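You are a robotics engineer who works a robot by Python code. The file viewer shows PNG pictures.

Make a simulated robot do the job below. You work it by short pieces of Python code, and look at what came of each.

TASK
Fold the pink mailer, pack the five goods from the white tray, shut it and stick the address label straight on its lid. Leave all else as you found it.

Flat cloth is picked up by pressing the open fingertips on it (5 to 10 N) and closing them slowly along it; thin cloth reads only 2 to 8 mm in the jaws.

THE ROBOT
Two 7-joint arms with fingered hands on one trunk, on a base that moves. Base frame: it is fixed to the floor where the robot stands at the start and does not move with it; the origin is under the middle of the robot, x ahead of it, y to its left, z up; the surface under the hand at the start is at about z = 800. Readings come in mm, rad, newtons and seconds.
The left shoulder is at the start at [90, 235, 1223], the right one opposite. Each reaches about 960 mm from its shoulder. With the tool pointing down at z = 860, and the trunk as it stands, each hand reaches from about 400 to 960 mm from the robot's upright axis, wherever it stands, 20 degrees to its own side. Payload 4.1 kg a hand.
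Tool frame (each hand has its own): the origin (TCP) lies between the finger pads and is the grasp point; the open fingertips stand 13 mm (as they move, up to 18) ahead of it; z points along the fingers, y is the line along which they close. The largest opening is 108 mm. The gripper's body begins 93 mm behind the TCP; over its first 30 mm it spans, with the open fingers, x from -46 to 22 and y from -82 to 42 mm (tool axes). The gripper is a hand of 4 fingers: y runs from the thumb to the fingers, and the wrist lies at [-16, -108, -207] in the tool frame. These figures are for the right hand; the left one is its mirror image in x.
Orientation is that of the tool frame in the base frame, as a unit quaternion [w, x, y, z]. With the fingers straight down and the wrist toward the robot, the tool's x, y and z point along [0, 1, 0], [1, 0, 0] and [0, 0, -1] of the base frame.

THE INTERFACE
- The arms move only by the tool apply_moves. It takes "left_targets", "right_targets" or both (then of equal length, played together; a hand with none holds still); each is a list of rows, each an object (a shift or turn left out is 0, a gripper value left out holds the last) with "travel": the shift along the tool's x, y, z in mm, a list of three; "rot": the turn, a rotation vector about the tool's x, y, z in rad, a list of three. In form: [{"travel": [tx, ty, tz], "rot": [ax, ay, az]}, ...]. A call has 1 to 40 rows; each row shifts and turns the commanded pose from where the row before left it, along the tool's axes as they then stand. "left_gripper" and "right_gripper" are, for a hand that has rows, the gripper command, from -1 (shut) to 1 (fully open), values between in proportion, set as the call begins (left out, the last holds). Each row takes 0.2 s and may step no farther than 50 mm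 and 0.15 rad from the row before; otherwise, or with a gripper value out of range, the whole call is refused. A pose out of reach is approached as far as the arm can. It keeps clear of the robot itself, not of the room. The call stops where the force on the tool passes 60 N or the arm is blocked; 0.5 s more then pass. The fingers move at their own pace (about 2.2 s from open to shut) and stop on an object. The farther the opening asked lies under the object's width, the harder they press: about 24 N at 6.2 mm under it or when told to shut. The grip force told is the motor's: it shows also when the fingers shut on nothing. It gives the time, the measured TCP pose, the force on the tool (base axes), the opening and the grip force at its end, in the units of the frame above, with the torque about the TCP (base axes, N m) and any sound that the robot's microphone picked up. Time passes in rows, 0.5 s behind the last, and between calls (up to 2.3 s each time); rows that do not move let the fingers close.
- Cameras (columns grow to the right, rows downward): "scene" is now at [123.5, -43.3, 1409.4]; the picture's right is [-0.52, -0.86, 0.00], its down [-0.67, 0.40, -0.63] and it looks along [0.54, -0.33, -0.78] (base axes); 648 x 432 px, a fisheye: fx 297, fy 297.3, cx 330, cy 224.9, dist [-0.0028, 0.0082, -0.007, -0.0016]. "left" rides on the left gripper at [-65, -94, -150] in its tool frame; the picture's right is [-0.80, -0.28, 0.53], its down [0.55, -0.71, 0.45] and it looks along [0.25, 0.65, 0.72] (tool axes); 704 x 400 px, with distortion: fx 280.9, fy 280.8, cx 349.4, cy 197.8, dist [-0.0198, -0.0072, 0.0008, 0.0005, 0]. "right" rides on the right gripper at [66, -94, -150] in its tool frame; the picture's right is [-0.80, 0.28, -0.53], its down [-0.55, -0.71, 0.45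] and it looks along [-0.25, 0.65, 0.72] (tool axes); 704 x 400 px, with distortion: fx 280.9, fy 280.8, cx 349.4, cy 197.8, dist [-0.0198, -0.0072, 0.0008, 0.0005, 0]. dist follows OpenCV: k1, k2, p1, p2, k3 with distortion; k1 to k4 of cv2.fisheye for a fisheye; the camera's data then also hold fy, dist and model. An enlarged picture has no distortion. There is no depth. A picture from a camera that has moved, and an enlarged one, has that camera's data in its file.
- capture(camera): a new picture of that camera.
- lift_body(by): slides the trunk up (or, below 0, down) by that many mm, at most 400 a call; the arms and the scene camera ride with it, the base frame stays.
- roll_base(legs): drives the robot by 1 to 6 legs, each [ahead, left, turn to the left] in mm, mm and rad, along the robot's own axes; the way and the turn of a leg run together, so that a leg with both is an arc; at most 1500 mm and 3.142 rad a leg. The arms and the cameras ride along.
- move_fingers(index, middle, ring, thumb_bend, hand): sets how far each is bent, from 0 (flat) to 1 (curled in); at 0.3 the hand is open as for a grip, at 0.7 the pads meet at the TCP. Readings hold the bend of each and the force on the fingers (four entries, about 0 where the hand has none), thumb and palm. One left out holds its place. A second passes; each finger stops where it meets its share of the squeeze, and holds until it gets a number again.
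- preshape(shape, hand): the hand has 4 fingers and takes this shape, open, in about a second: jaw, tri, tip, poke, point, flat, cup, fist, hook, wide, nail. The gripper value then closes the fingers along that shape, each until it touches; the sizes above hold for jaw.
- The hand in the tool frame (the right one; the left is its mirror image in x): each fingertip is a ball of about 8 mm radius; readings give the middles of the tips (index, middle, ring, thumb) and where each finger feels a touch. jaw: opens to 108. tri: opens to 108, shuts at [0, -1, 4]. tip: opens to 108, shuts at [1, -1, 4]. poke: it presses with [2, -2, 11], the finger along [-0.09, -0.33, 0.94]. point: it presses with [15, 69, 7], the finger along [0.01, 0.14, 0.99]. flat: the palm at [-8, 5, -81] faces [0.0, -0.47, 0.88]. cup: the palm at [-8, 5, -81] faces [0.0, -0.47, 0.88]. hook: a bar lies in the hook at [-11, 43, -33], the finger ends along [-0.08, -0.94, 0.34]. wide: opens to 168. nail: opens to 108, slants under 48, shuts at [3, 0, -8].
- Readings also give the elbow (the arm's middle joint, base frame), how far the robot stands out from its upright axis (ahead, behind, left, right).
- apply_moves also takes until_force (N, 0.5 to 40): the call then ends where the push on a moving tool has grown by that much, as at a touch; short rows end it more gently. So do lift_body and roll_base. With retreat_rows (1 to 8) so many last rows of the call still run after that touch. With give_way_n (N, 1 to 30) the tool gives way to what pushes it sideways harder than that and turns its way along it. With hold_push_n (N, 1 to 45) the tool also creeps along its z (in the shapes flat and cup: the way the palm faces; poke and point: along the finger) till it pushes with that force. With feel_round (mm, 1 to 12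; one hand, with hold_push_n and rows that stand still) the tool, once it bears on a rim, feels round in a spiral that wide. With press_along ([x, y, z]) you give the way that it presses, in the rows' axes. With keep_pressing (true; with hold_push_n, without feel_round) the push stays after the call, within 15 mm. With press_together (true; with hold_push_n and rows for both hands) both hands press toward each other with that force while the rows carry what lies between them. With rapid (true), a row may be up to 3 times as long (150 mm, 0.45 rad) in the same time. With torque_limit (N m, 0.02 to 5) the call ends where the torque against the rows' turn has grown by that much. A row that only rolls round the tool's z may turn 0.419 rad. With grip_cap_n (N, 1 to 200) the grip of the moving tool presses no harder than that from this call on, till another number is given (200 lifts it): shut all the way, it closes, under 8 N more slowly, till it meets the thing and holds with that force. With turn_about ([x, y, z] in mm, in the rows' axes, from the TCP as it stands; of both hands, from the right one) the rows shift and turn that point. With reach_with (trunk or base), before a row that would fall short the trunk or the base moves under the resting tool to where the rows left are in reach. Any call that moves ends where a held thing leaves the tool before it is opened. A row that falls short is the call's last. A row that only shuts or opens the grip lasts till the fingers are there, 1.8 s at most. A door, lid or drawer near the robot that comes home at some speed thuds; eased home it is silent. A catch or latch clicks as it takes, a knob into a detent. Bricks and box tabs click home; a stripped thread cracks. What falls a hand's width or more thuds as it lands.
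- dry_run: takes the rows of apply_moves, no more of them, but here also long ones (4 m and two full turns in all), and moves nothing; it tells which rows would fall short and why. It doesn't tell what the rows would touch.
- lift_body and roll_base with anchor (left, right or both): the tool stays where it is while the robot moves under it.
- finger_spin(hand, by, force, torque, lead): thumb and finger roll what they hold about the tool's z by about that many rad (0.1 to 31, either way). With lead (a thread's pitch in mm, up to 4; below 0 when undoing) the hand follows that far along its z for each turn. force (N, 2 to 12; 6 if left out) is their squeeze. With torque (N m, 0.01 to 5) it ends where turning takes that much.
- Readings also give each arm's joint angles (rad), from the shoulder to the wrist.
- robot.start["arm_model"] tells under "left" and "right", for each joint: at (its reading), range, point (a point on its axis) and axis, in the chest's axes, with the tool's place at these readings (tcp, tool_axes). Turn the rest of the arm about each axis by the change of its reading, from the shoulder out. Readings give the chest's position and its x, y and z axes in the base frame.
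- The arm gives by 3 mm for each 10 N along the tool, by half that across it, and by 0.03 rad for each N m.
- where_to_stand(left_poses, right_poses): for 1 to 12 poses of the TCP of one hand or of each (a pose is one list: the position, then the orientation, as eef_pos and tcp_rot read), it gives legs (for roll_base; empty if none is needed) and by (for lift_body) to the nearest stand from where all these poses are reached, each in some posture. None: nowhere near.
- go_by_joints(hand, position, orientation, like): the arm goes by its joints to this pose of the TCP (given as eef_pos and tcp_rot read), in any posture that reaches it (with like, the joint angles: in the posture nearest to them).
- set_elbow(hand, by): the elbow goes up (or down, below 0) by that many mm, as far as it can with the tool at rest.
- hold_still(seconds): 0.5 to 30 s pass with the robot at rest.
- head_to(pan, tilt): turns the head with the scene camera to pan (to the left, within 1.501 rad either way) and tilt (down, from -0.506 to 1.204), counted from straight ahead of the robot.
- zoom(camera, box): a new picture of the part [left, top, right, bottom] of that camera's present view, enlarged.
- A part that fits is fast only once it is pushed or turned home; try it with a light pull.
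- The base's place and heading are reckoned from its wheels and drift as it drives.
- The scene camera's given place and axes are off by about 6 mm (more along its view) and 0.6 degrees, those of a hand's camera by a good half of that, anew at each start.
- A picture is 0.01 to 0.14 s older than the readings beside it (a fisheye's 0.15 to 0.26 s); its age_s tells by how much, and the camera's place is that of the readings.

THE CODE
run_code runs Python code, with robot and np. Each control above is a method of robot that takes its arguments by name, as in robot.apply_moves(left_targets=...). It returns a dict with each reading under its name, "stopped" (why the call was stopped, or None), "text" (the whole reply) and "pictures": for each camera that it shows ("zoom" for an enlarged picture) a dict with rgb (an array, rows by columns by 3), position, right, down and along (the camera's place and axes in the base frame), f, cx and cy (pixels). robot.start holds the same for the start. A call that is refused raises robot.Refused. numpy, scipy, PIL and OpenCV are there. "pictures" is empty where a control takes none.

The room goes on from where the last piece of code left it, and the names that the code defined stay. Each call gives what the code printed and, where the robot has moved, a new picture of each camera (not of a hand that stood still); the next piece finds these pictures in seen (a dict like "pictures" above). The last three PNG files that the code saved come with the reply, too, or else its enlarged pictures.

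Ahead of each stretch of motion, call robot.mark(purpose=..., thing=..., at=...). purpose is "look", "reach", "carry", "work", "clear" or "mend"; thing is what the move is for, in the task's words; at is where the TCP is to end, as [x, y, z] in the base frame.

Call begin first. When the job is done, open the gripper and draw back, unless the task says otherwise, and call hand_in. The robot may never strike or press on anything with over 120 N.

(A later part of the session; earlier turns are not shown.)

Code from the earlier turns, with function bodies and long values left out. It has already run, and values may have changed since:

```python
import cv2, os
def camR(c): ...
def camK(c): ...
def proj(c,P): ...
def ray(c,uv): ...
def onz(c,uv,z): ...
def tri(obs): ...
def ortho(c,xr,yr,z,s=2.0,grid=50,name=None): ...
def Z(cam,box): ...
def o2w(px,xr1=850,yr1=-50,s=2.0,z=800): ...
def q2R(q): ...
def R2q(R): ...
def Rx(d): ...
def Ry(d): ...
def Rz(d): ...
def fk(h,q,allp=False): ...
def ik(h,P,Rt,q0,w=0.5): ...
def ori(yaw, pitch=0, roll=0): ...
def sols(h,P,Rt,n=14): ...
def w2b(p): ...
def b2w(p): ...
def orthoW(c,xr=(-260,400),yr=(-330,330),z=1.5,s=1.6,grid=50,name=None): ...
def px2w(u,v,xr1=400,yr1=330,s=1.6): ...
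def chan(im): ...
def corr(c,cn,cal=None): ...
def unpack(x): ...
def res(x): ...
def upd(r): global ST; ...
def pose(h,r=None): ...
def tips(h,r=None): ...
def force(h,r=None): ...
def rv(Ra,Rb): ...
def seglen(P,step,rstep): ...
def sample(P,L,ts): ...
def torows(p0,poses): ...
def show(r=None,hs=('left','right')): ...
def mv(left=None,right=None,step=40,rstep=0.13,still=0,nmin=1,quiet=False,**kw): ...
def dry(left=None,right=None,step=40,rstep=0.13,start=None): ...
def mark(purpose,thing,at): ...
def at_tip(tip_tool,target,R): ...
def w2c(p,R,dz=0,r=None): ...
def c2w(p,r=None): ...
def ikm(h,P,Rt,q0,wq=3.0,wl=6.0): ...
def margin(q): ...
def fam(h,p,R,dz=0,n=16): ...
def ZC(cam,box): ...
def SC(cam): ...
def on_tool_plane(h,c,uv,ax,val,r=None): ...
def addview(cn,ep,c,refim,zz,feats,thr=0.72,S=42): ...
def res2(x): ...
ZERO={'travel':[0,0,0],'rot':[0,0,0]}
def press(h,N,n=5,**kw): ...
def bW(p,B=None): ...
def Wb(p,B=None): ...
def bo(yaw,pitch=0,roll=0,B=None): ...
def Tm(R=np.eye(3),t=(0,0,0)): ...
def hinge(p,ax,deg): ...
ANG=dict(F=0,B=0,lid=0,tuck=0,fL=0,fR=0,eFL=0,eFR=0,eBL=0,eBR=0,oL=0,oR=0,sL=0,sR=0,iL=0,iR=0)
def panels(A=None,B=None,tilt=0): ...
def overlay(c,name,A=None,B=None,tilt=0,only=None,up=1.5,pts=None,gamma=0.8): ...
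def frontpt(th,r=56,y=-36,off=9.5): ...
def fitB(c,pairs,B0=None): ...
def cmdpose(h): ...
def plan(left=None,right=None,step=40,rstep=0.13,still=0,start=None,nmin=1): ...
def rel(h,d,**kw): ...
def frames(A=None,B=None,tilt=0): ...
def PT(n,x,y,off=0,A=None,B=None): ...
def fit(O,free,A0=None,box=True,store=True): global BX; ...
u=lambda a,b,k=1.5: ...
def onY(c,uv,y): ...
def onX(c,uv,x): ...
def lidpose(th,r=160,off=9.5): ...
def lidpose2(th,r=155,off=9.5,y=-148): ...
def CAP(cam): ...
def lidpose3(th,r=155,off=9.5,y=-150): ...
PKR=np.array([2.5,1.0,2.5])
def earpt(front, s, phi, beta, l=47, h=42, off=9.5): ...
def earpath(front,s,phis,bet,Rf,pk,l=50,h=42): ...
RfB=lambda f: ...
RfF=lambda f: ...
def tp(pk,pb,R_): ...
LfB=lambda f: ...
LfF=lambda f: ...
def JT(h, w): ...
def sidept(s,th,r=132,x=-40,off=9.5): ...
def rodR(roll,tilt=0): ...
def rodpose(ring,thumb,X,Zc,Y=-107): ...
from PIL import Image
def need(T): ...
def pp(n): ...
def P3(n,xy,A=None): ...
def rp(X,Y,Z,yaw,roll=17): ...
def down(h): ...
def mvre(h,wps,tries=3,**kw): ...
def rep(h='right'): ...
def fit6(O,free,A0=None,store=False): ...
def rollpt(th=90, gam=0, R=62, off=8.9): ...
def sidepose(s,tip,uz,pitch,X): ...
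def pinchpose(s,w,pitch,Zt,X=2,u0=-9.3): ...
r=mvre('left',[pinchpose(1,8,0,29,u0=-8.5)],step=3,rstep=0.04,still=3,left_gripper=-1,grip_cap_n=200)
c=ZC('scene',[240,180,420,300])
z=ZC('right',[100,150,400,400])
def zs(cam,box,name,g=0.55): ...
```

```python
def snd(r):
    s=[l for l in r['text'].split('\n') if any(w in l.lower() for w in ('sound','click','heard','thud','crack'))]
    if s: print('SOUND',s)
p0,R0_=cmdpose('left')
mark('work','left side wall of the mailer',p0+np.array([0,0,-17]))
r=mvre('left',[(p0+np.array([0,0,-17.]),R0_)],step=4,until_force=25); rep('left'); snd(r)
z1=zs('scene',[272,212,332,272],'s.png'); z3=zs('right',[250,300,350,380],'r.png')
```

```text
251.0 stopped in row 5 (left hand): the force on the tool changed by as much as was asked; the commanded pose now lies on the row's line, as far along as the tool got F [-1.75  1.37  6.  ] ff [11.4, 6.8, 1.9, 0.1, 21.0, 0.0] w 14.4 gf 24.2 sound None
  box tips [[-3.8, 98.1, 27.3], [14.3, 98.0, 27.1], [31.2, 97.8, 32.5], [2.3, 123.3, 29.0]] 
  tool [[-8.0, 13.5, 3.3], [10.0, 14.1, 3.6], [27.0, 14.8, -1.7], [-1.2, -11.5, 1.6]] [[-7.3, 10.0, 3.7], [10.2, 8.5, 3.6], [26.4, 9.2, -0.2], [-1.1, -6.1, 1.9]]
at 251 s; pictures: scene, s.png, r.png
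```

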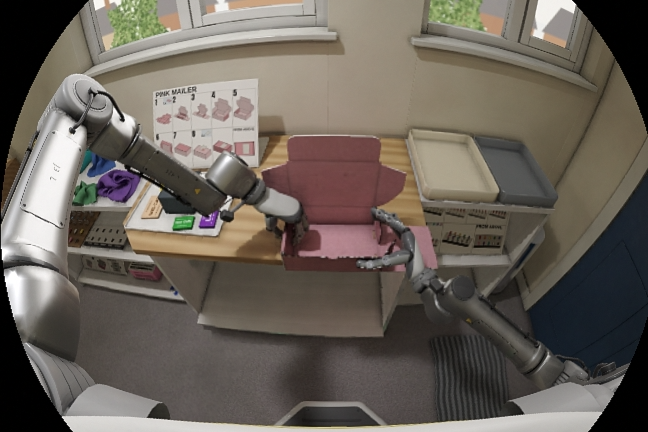

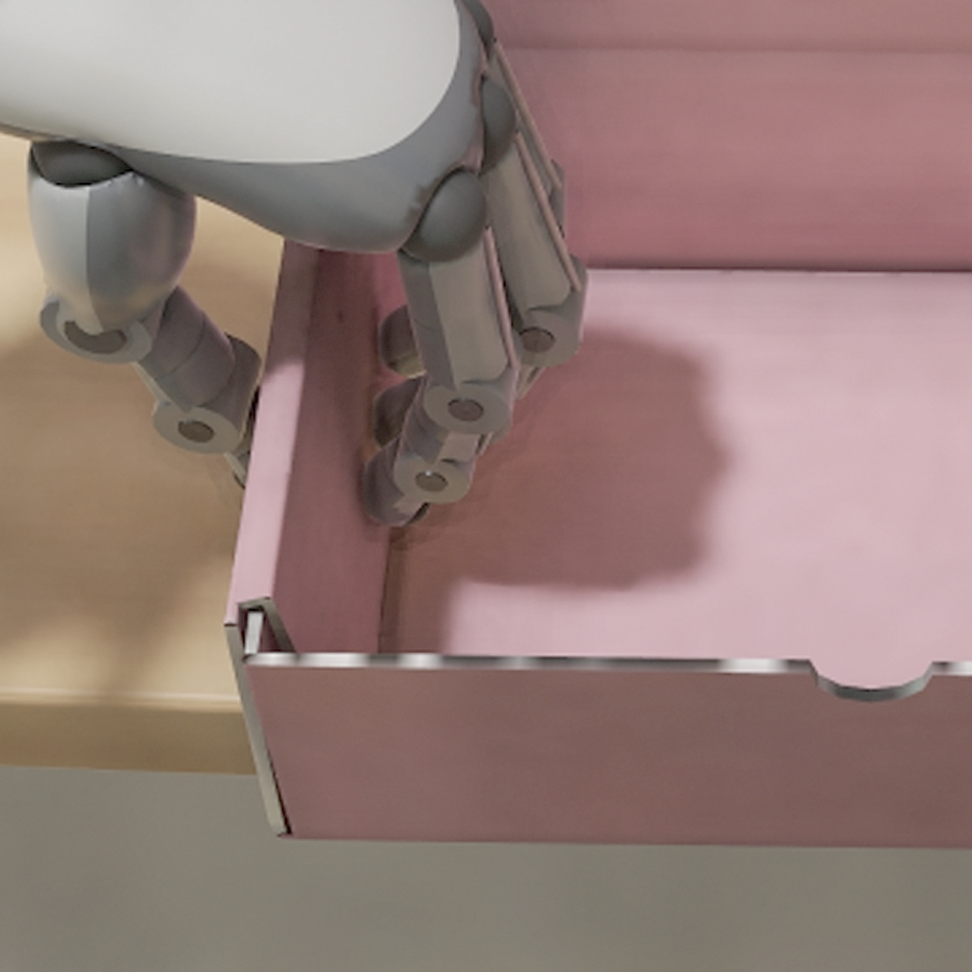

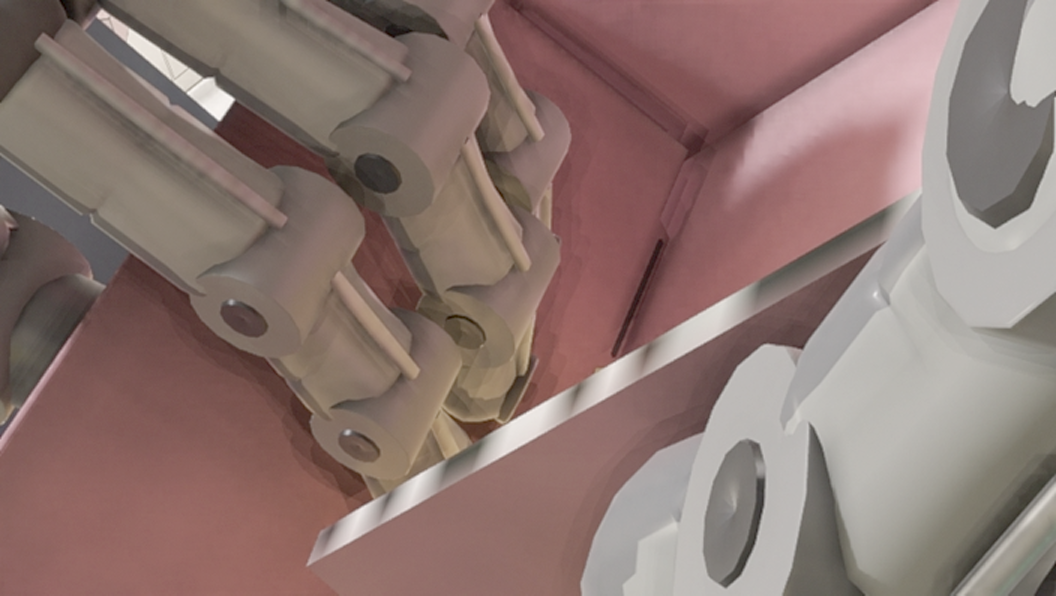

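```python
pl=pinchpose(1,8,0,13.5,X=0,u0=-8.0)
mark('work','left side wall of the mailer',pl[0])
p0,R0_=cmdpose('left')
a=plan(left=[pl],step=8); a['left_targets']=[ZERO]*2+a['left_targets']
r=upd(robot.apply_moves(**a,left_gripper=42/54-1)); rep('left'); snd(r)
r=upd(robot.apply_moves(left_targets=[ZERO]*8,left_gripper=-1)); rep('left'); snd(r)
z1=zs('scene',[272,212,332,272],'s.png'); z3=zs('right',[250,300,350,380],'r.png')
```

```text
254.2 None F [ 1.32 -1.7   1.1 ] ff [0.9, 1.0, 0.0, 0.0, 0.0, 0.0] w 43.2 gf 0.0 sound None
  box tips [[-8.6, 84.3, 12.7], [11.1, 84.3, 12.1], [27.2, 84.0, 16.0], [-0.2, 142.3, 13.9]] 
  tool [[-9.3, 27.3, 3.8], [10.4, 28.2, 4.4], [26.5, 29.1, 0.5], [1.6, -30.3, 2.8]] [[-10.7, 25.2, 9.0], [9.8, 22.1, 5.9], None, None]
258.5 None F [-0.51  2.87 -0.3 ] ff [10.9, 3.0, 1.9, 0.0, 17.1, 0.0] w 16.5 gf 24.2 sound None
  box tips [[-8.8, 97.3, 11.3], [10.4, 96.9, 12.3], [27.3, 96.0, 14.0], [-2.8, 116.9, 12.8]] 
  tool [[-8.7, 16.7, 2.9], [10.5, 18.0, 1.9], [27.3, 19.6, 0.2], [-1.9, -2.6, 1.5]] [[-8.7, 13.2, 4.9], [10.3, 11.9, 3.5], [27.6, 12.8, -0.1], [-2.2, 2.7, 1.0]]
at 259 s; pictures: scene, left, s.png, r.png
```

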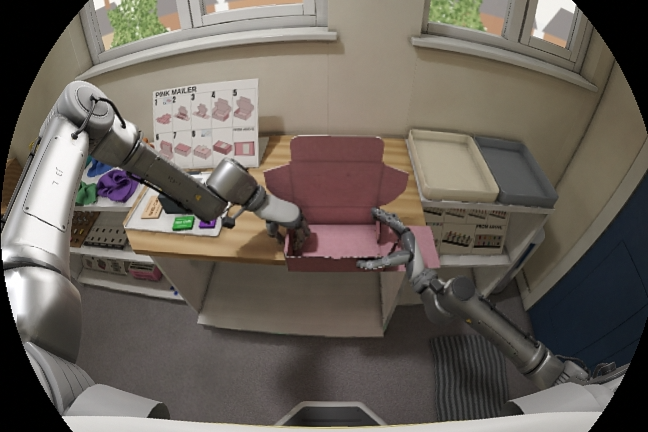

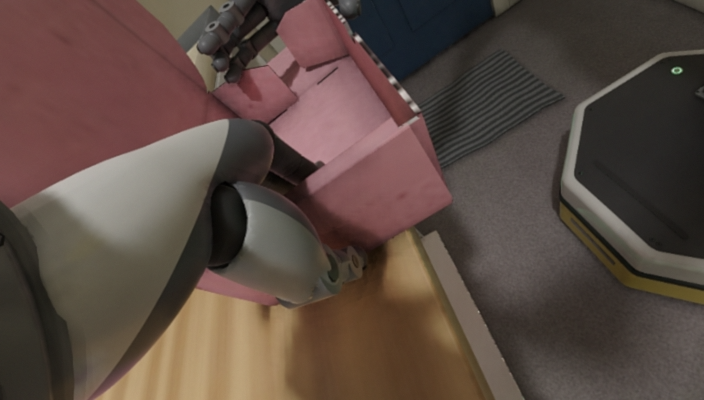

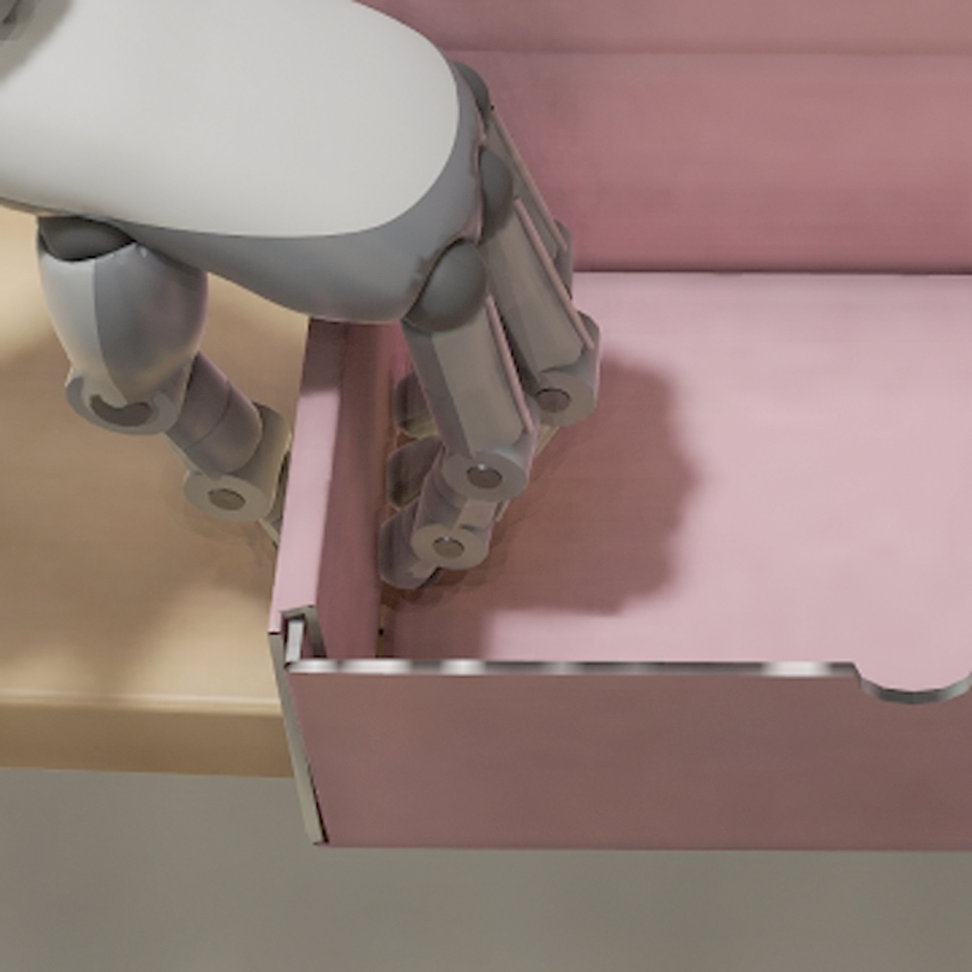

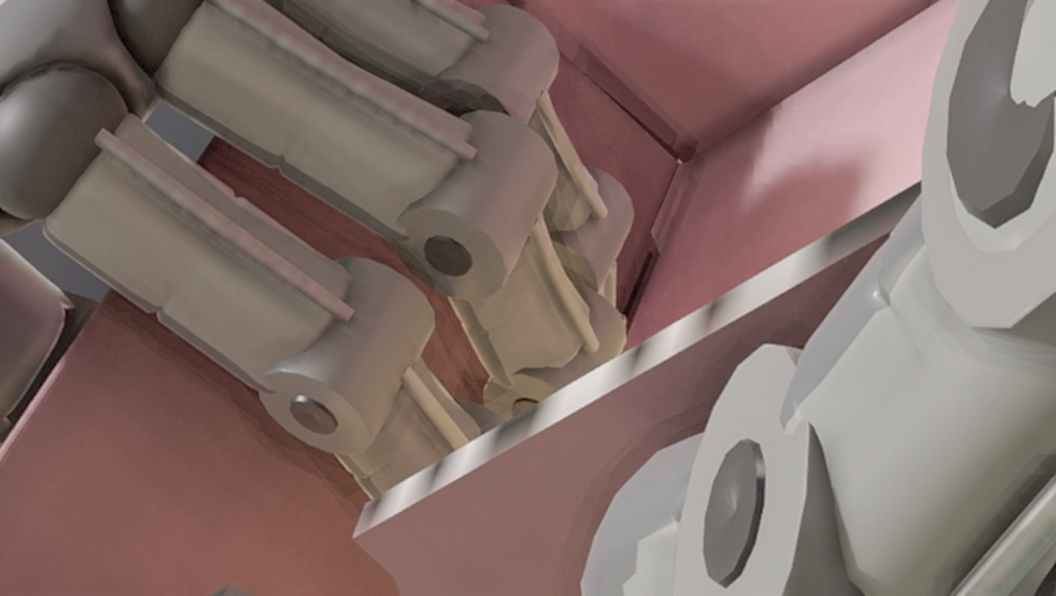

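```python
print(r['text'][1400:]); print(r['text'][:200])
z3=zs('right',[290,310,330,350],'r.png',0.45); z2=zs('left',[370,100,450,160],'l.png'); z1=zs('scene',[278,235,308,265],'s.png',0.5)
```

```text
ding: [-256.3, -212.3, -0.278]
stands out: [647.0, 289.0, 463.0, 550.0]
chest position: [-252.9, -213.1, 1212.5]
chest axes: [[0.9612, -0.2757, -0.0028], [0.2757, 0.9612, -0.0003], [0.0028, -0.0005, 1.0]]
head pan, tilt: [0.0, 0.85]
time: 258.5
left_eef_pos: [332.4, -264.8, 814.3]
left_tcp_rot: [-0.002, 0.992, -0.128, 0.0]
left_contact_force: [0.3, 2.9, -0.3]
left_mean force: [-0.09, 0.49, 1.03]
left_torque: [-0.02, 0.07, -0.05]
at 259 s; pictures: r.png, l.png, s.png
```

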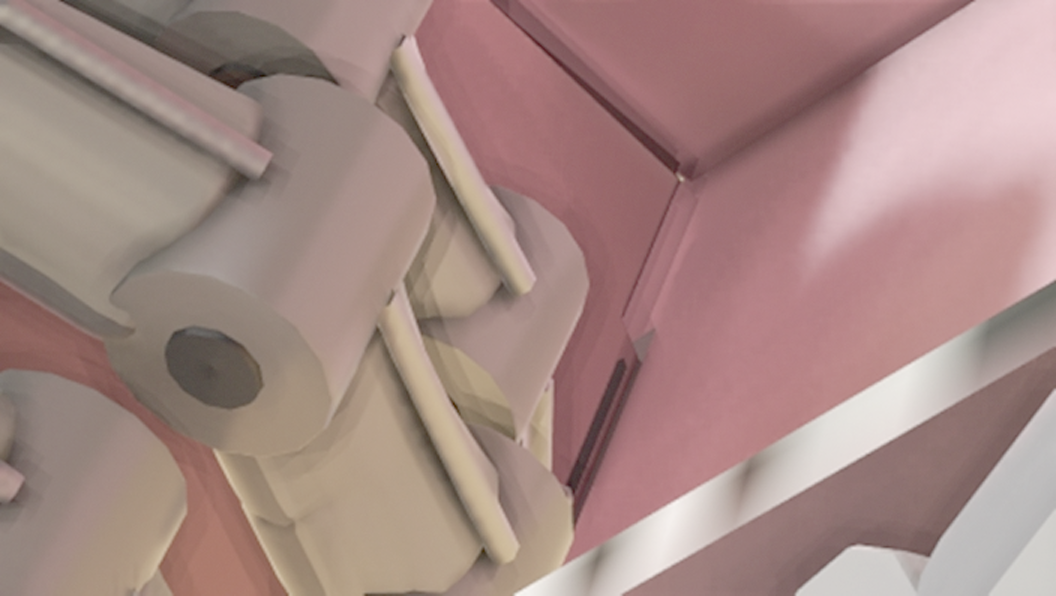

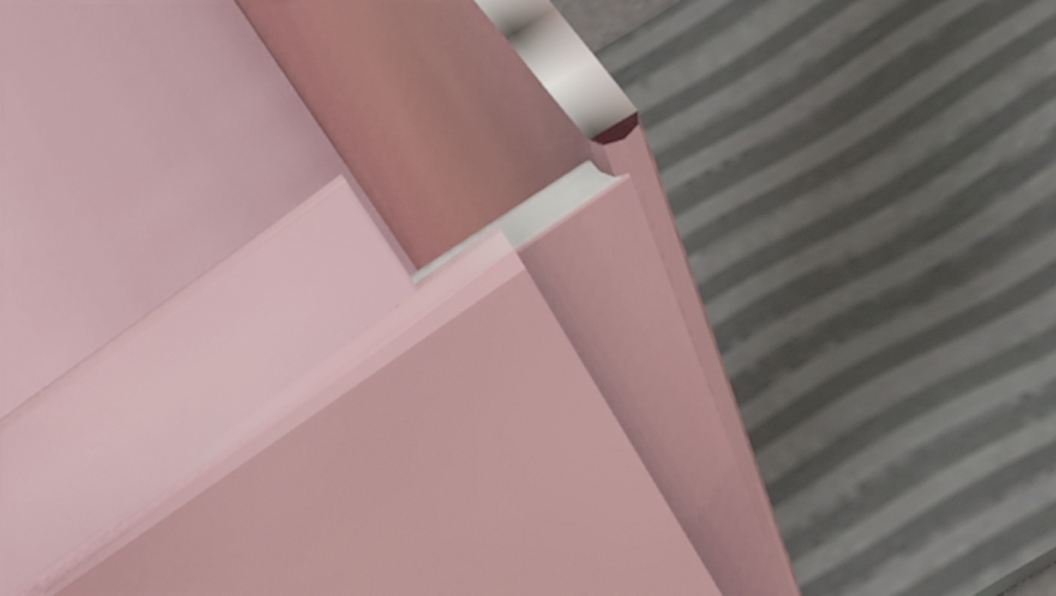

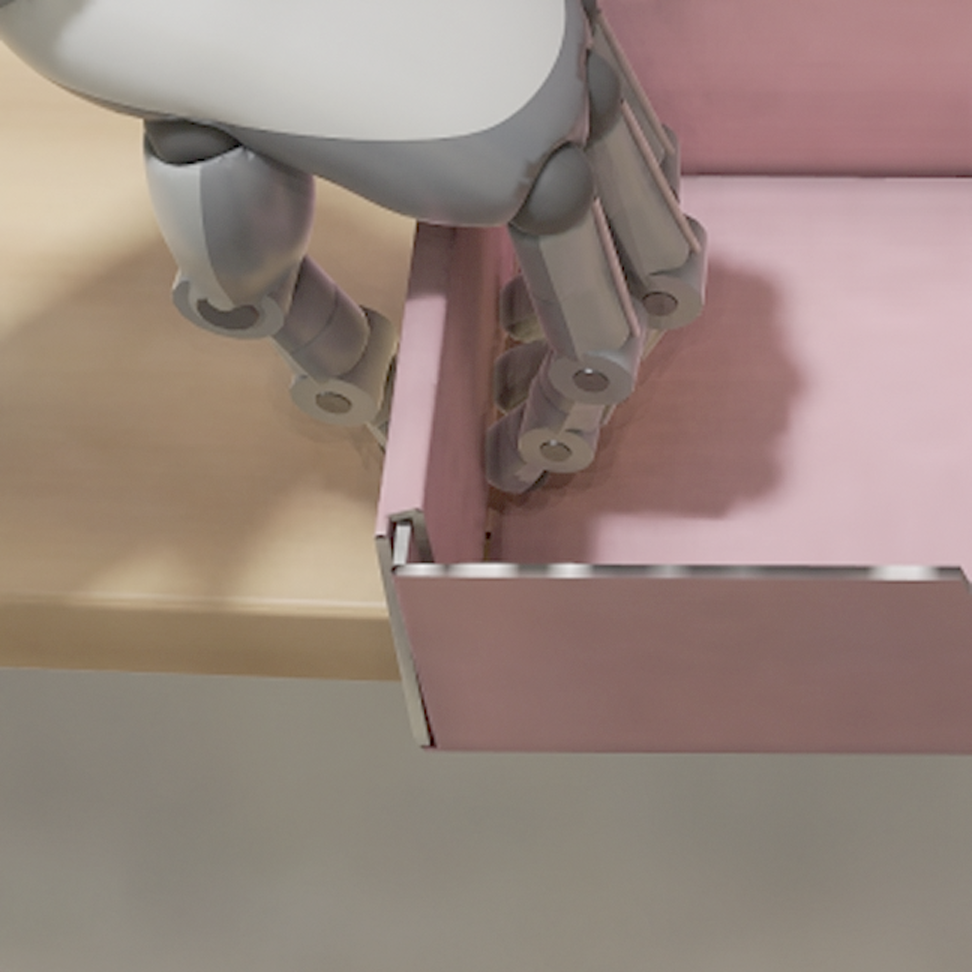

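```python
r=upd(robot.apply_moves(left_targets=[ZERO]*8,grip_cap_n=10,hold_push_n=14)); rep('left'); snd(r); print([k for k in r if k not in robot.start])
z3=zs('right',[290,310,330,350],'r.png',0.45); z1=zs('scene',[278,235,308,265],'s.png',0.5)
```

```text
260.6 None F [-1.57  1.84 14.5 ] ff [19.6, 0.2, 1.3, 0.0, 6.9, 0.0] w 15.5 gf 9.9 sound None
  box tips [[-9.1, 96.7, 9.6], [8.0, 94.8, 10.8], [26.2, 96.4, 12.7], [-3.5, 117.6, 10.7]] 
  tool [[-8.2, 15.1, 3.4], [8.8, 17.8, 2.1], [27.0, 16.9, 0.1], [-1.8, -5.5, 2.2]] [[-8.9, 14.4, 7.8], None, [28.1, 10.4, -0.6], [-2.5, 0.6, 1.9]]
['left_mean force', 'left_touch', 'right_mean force', 'right_still pressing with', 'right_touch', "left joints allow a turn about the tool's z of"]
at 261 s; pictures: scene, r.png, s.png
```

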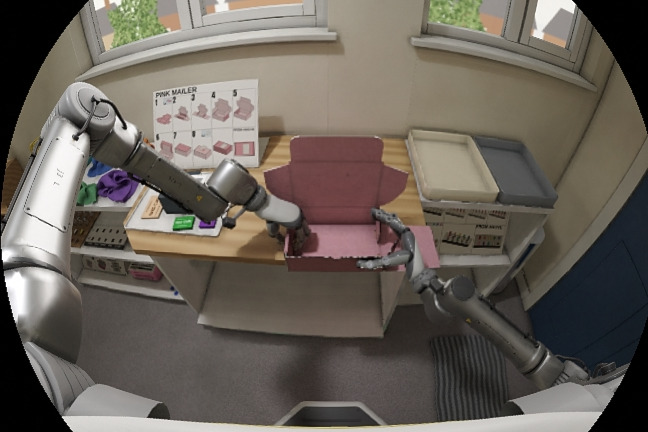

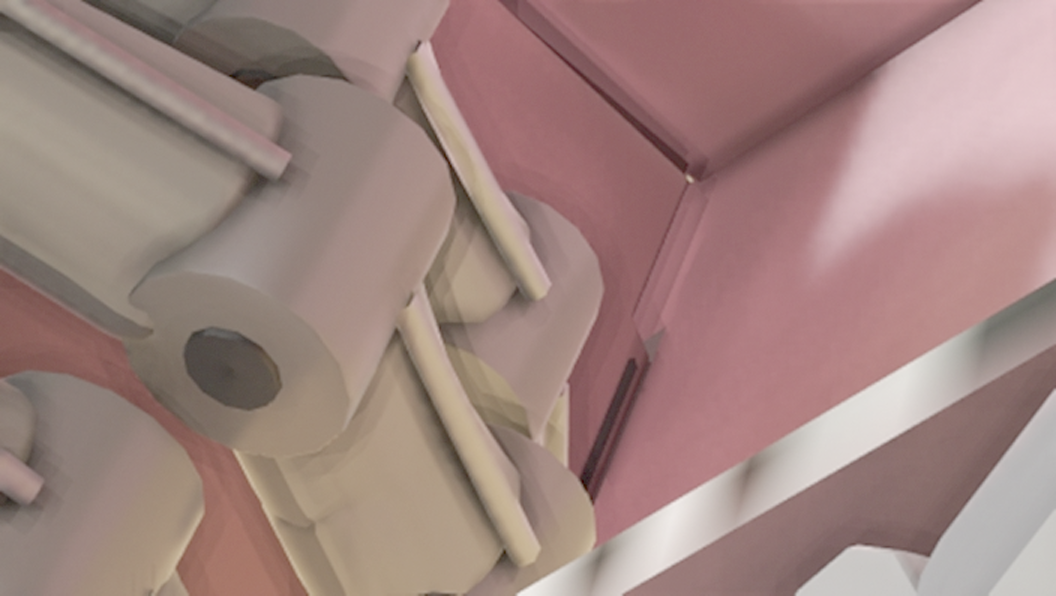

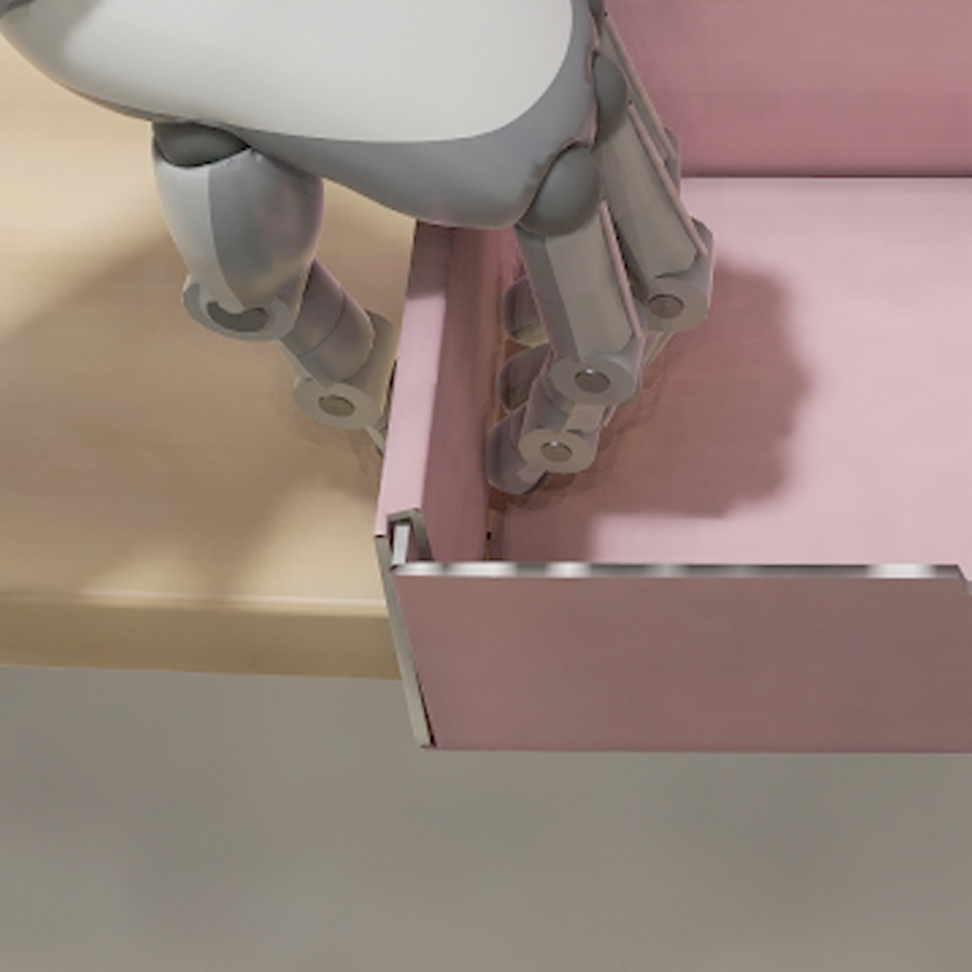

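```python
c=ZC('scene',[240,180,420,300])
# pose of the box from the strip's front end and the front wall
O=[(z1,'F',(-147.5,112),u(394,572)),(z1,'F',(-74.5,112),u(434,747)),(z1,'oL',(-74.5,188.5),u(381,536))]
overlay(c,'s.png')
print(Wb(b2w(onz(z1,u(405,515),876.5))))
p0,R0_=cmdpose('right')
up1=(p0+np.array([-8,0,30.]),R0_)
RP=bo(12,38)
w_=[up1,tp(PKR,(-60,20,125),bo(35,45)),tp(PKR,(-42,105,100),RP)]
r=robot.dry_run(**plan(right=w_+[tp(PKR,(-42,105,80),RP)])); print(r['text'][:300], PKR)
```

```text
[[-70.82 103.01  76.5 ]]
every row is in reach
right fingertips at the last pose, as now bent (base frame): [[342.0, -260.0, 919.0], [342.0, -278.0, 921.0], [338.0, -295.0, 924.0], [233.0, -265.0, 842.0]] [2.5 1.  2.5]
at 261 s; pictures: scene, s.png
```

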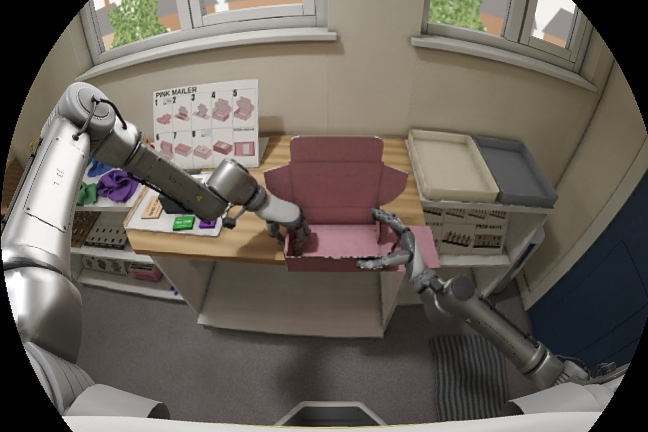

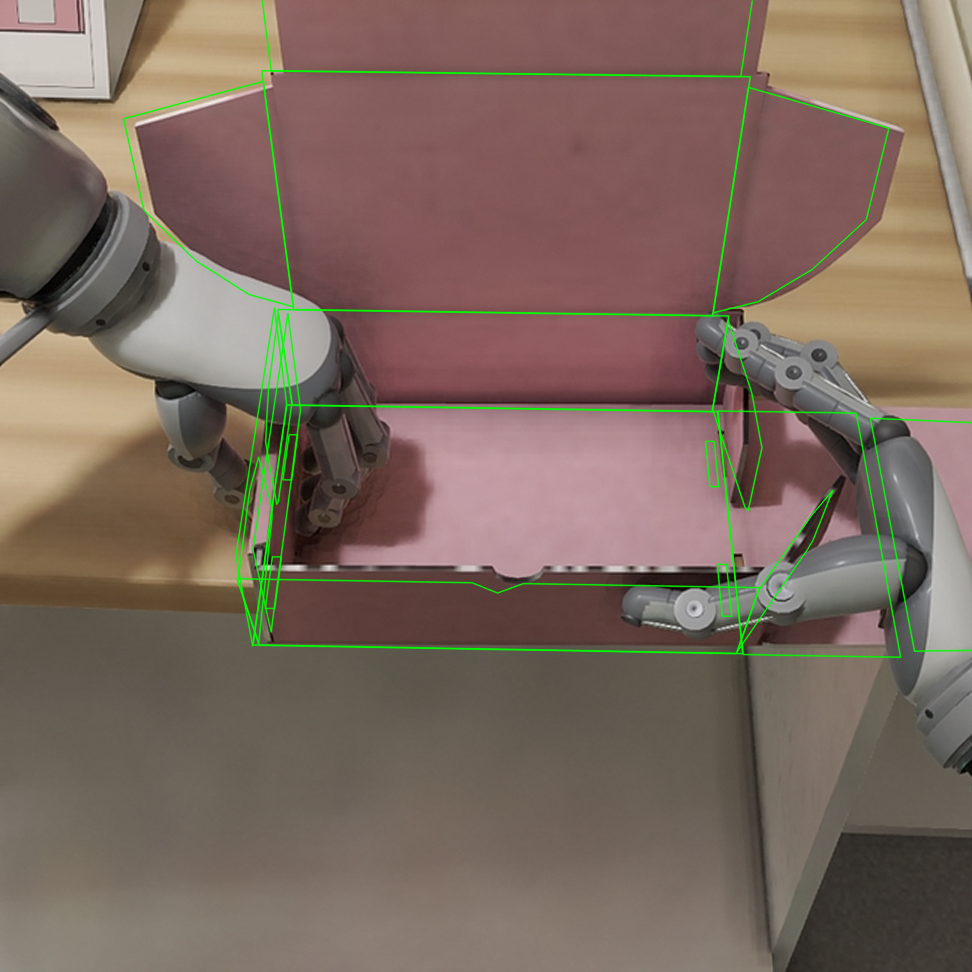

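```python
O=[(c,'B',(148,-112),u(743,313)),(c,'F',(-147.5,112),u(257,568)),(c,'F',(-74.5,-112),u(757,645)),(c,'F',(-74.5,112),u(273,642)),(c,'base',(74.5,0),u(510,404)),
   (c,'lid',(291.5,-104),u(766,74)),(c,'lid',(291.5,104),u(273,74)),(z1,'F',(-147.5,112),u(394,572)),(z1,'F',(-74.5,112),u(434,747)),(z1,'oL',(-74.5,188.5),u(381,536))]
fit(O,['F','B','lid','oL'])
print(Wb(b2w(onz(z1,u(405,515),876.5))),np.array([Wb(t) for t in tips('left')]).round(1))
RP=bo(12,38); tgt=tp(PKR,(-43,110,94),RP)
mark('reach','top of the left side wall',tgt[0])
r=mv(right=[up1],step=20,quiet=True)
r=upd(robot.preshape(shape='poke',hand='right'))
r=mv(right=[tp(PKR,(-55,20,122),bo(38,48)),tp(PKR,(-46,95,108),RP),tgt],step=40,rstep=0.14); rep()
z1=zs('scene',[268,215,328,275],'s.png',0.5); z3=ZC('right',[250,150,450,300]); overlay(z3,'r.png',only=['oL','iL','F'],gamma=0.6)
```

```text
{'F': 83.8, 'B': 91.6, 'lid': -2.2, 'oL': 89.5} box [-171.9  -11.5   -0.4] res [1.4 0.3 2.3 1.3 1.3 1.2 0.8 0.2 1.4 0.3]
[[-71.57 110.91  76.5 ]] [[ -9.9 103.8   9.6]
 [  7.2 101.6  10.8]
 [ 25.3 103.   12.7]
 [ -4.1 124.6  10.7]]
t 268.1 stopped: None
  right p [-217.11   94.31   93.5 ] z [ 0.61  0.12 -0.79] y [0.77 0.16 0.62] F [-0.82 -0.03  0.5 ] w 0.2 gf 0.1 ff [0.0, 0.0, 0.0, 0.0, 0.0, 0.0]
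     tips [[-214.3, 96.7, 90.7], [-248.6, 77.5, 130.7], [-254.2, 59.8, 135.8], [-247.7, 94.0, 126.0]] q [0.829, 0.34, -1.211, 2.121, 2.763, 1.609, -1.862] elb [-377. -301.  174.]
  * left_touch [[-9.7, 15.4, 8.3], [9.3, 10.6, 1.9], [27.3, 10.9, -0.8], [-2.5, 1.1, 1.0]]
  * right joints allow a turn about the tool's z of [1.047, -0.175]
268.1 None F [-0.82 -0.03  0.5 ] ff [0.0, 0.0, 0.0, 0.0, 0.0, 0.0] w 0.2 gf 0.1 sound None
  box tips [[-43.1, 107.9, 90.7], [-77.3, 88.5, 130.7], [-82.7, 70.7, 135.8], [-76.5, 105.0, 126.0]] 
  tool [[1.8, 0.8, 4.2], [-10.2, -3.9, -50.4], [-26.5, -7.8, -59.9], [5.8, -3.5, -44.1]] None
at 268 s; pictures: scene, right, s.png, r.png
```

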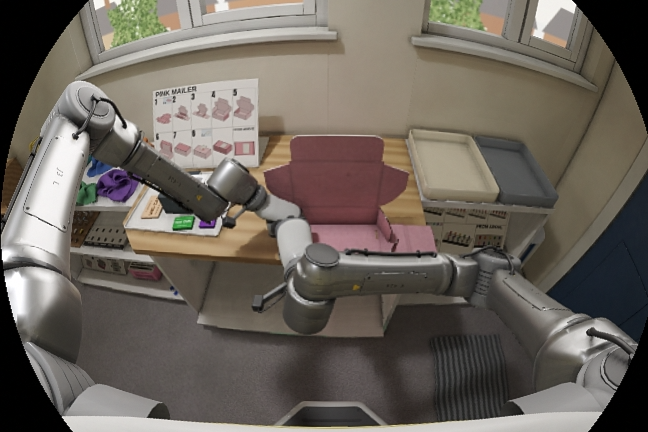

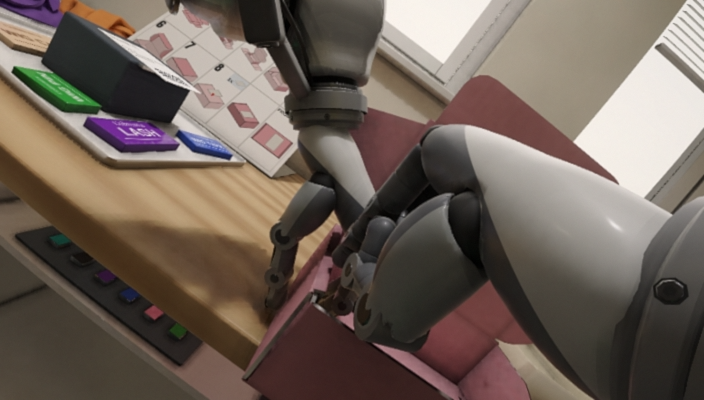

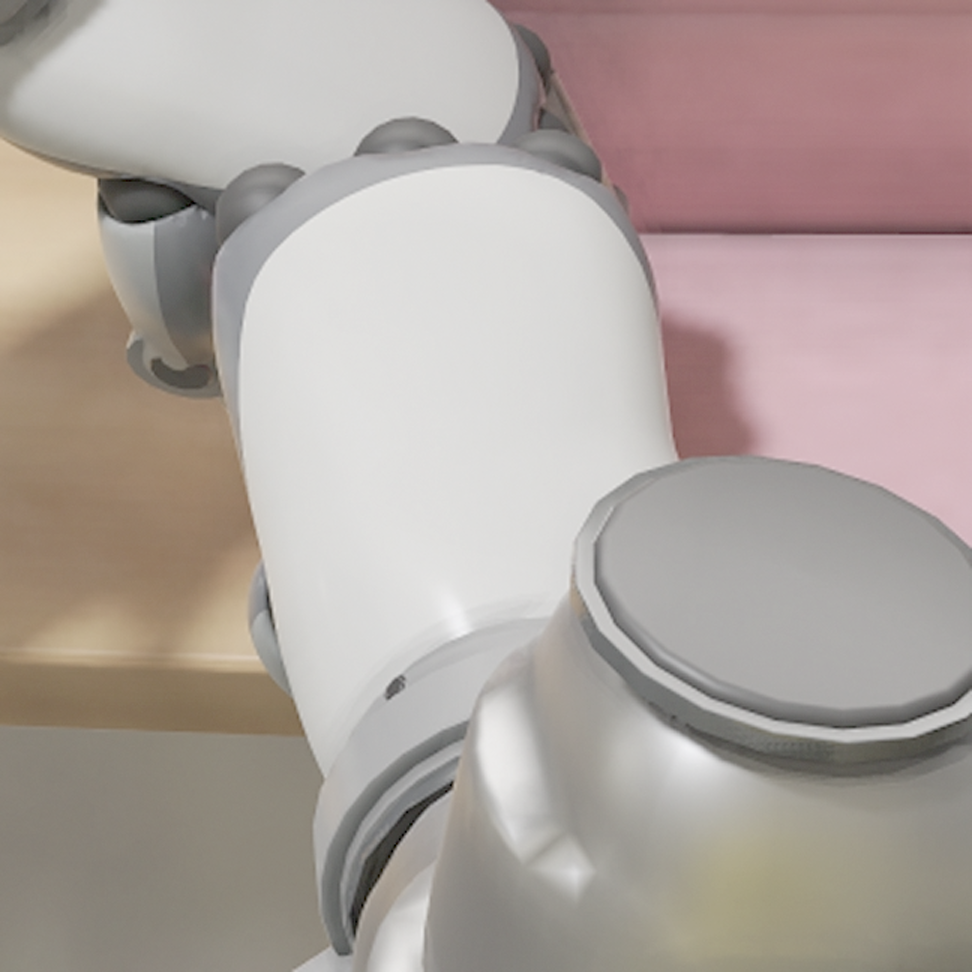

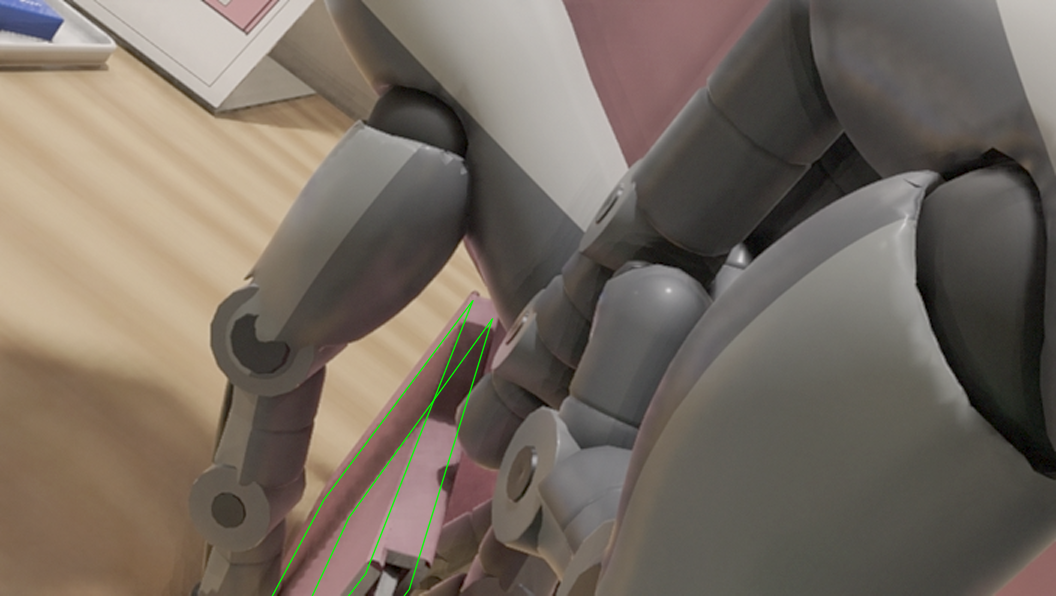

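```python
p0,R0_=cmdpose('right')
mark('work','top of the left side wall',p0+np.array([0,2,-10]))
r=mv(right=[(p0+np.array([0,2.3,-2]),R0_),(p0+np.array([0,2.3,-17]),R0_)],step=2.5,until_force=20,quiet=True); rep(); rep('left'); snd(r)
z3=ZC('right',[250,200,400,350]); overlay(z3,'r.png',only=['none'],gamma=0.6)
```

```text
270.2 None F [-2.79  0.66 12.6 ] ff [12.5, 0.0, 0.1, 0.1, 0.0, 0.0] w 0.2 gf 0.0 sound None
  box tips [[-41.2, 114.7, 83.0], [-77.4, 94.3, 121.4], [-82.8, 76.5, 126.3], [-76.6, 110.8, 116.7]] 
  tool [[2.1, 3.2, 4.3], [-10.2, -3.9, -50.4], [-26.5, -7.8, -59.9], [5.8, -3.5, -44.1]] [[-0.6, 0.2, 6.7], None, None, None]
270.2 None F [ 2.14  1.24 11.7 ] ff [16.8, 1.0, 1.2, 0.0, 5.6, 0.0] w 16.6 gf 10.0 sound None
  box tips [[-9.5, 102.8, 9.6], [7.5, 102.1, 10.3], [25.4, 103.8, 13.7], [-4.3, 124.3, 10.4]] 
  tool [[-7.8, 16.2, 3.1], [9.2, 17.4, 2.3], [27.1, 16.2, -1.2], [-2.0, -5.1, 2.2]] [[-9.9, 15.4, 8.1], [8.5, 11.3, 1.8], [27.4, 11.2, -0.5], [-2.2, 0.6, 2.1]]
at 270 s; pictures: scene, right, r.png
```

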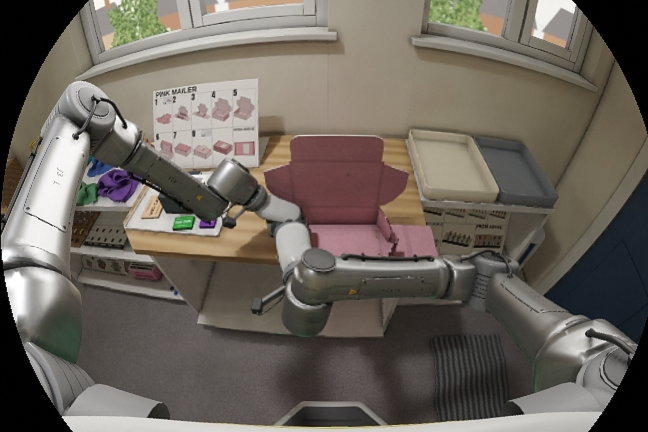

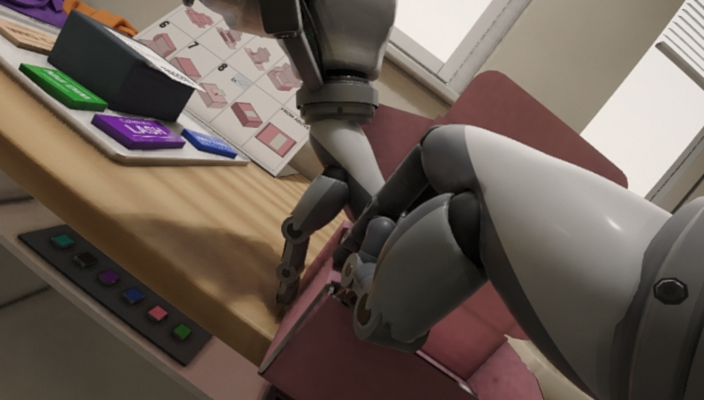

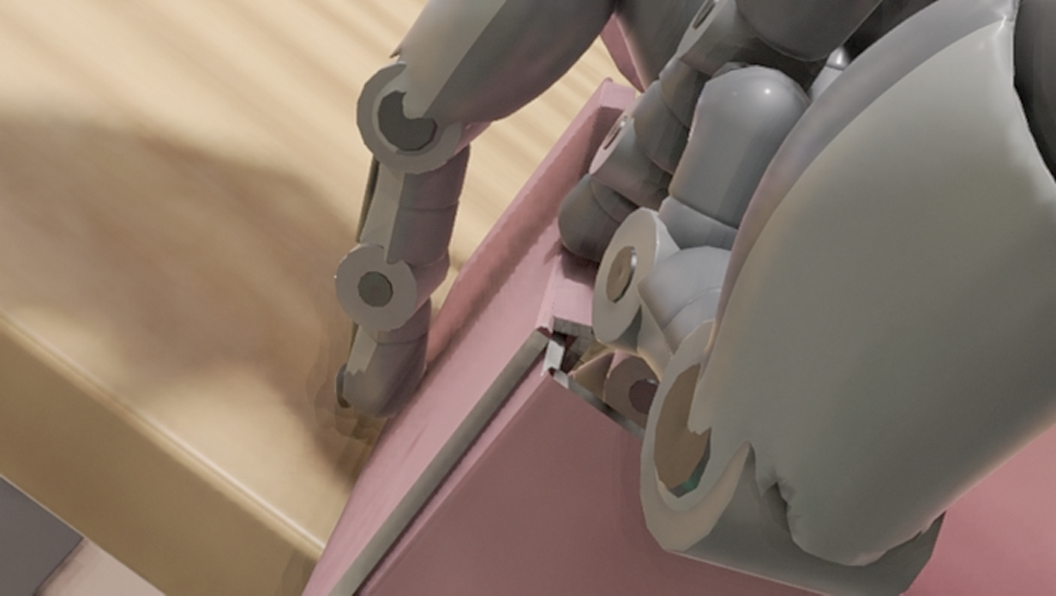

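```python
def onbox(c,uv,axis,val):
    o=Wb(b2w(np.array(c['position']))); d=Wb(b2w(np.array(c['position'])+ray(c,uv)[0]))-o
    return o+d*(val-o[axis])/d[axis]
z3=zs('right',[318,270,358,310],'r.png',0.5)
zz=ZC('right',[250,200,400,350])
for n,uv,X in (('strip outer',(551,318),-71.5),('strip inner',(593,327),-71.5),('outer wall top',(541,331),-74.5),('rear outer',(607,80),74.5),('rear inner',(637,92),71.5)):
    print(n,onbox(zz,u(*uv),0,X).round(1))
z2=zs('left',[330,80,470,200],'l.png')
```

```text
strip outer [-71.5 113.3  75.8]
strip inner [-71.5 107.6  78.4]
outer wall top [-74.5 113.8  74.7]
rear outer [ 74.5 114.9  75. ]
rear inner [ 71.5 106.6  77.9]
at 270 s; pictures: r.png, l.png
```

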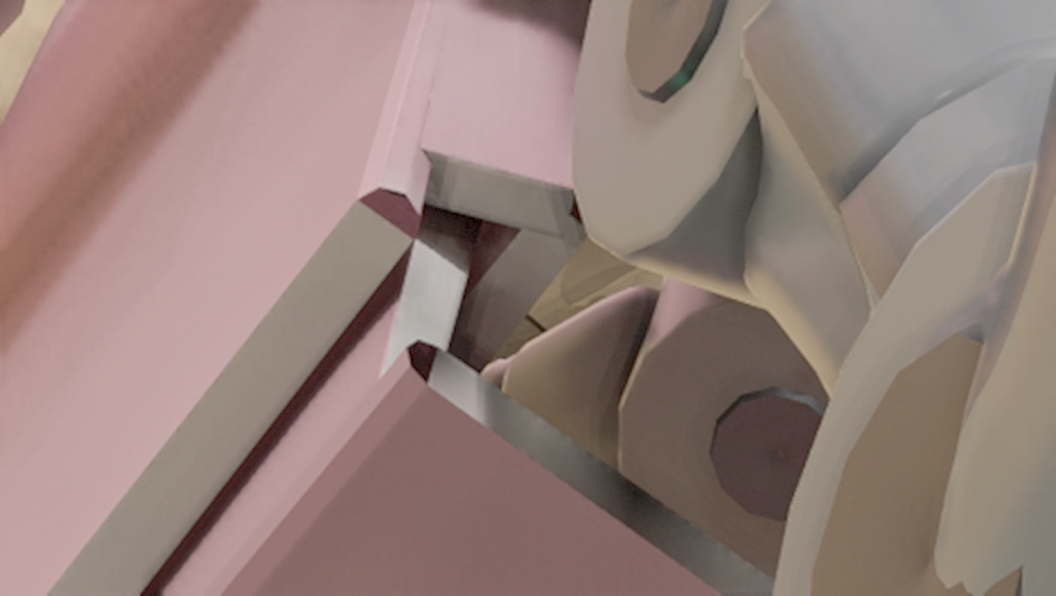

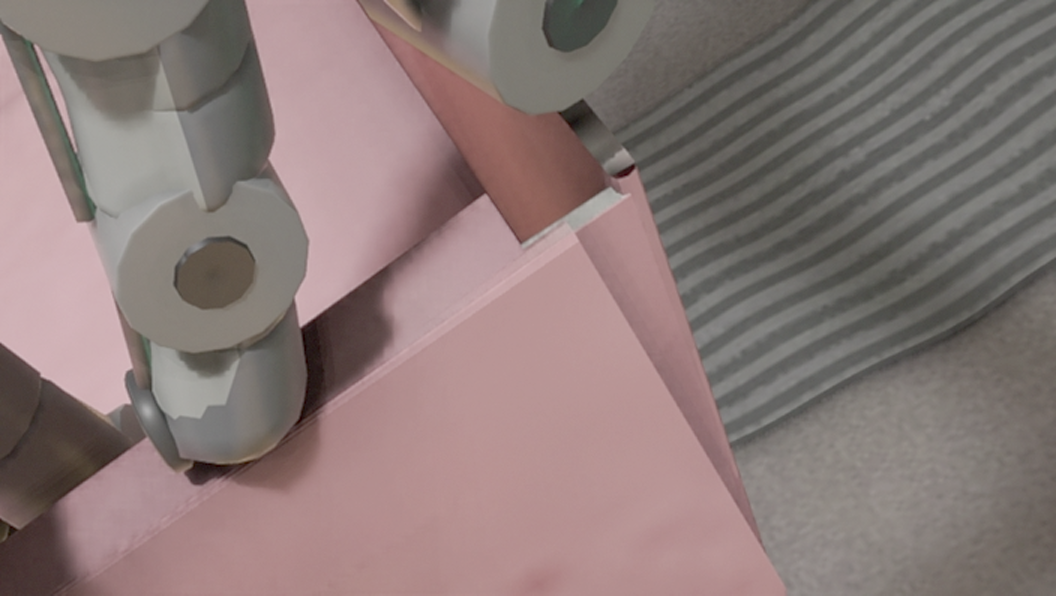

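```python
PKR=np.array([1.8,0.8,4.2])
wp_=[tp(PKR,(-42,111,88),RP),tp(PKR,(-42,107,89),RP)]
mark('work','top of the left side wall',tp(PKR,(-42,106,80),RP)[0])
r=mv(right=wp_,step=5,quiet=True); rep()
p0,R0_=cmdpose('right')
r=mv(right=[(p0+np.array([0,-0.5,-17]),R0_)],step=2.5,until_force=24,quiet=True); rep(); rep('left'); snd(r)
z3=zs('right',[318,270,358,310],'r.png',0.5); z2=zs('left',[330,80,470,200],'l.png')
```

```text
271.5 None F [-0.33 -0.3  -0.5 ] ff [0.0, 0.0, 0.0, 0.1, 0.0, 0.0] w 0.2 gf 0.1 sound None
  box tips [[-44.3, 105.5, 87.5], [-75.7, 84.9, 127.0], [-81.0, 67.1, 132.2], [-75.0, 101.4, 122.3]] 
  tool [[3.5, -0.2, 2.3], [-10.2, -3.9, -50.4], [-26.5, -7.8, -59.9], [5.8, -3.5, -44.1]] None
273.4 None F [-6.4  -1.63 20.1 ] ff [19.8, 0.0, 0.0, 0.1, 0.0, 0.1] w 0.2 gf 0.0 sound None
  box tips [[-42.6, 104.8, 79.7], [-80.0, 84.3, 118.0], [-85.3, 66.5, 122.9], [-79.3, 100.9, 113.4]] 
  tool [[1.7, 4.3, 5.1], [-10.2, -3.9, -50.4], [-26.5, -7.8, -59.9], [5.8, -3.5, -44.1]] [[5.4, 8.1, 12.2], None, None, None]
273.4 None F [2.25 1.58 9.9 ] ff [14.9, 0.9, 1.2, 0.0, 5.4, 0.1] w 15.8 gf 9.8 sound None
  box tips [[-9.6, 102.8, 9.7], [7.4, 102.1, 10.4], [25.3, 103.8, 13.8], [-4.4, 124.3, 10.5]] 
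  tool [[-7.8, 16.2, 3.1], [9.2, 17.4, 2.3], [27.1, 16.2, -1.2], [-2.0, -5.1, 2.2]] [[-10.2, 14.8, 8.5], [9.5, 11.0, 2.0], [27.5, 10.9, -1.2], [-1.9, 0.6, 1.7]]
at 273 s; pictures: scene, right, r.png, l.png
```

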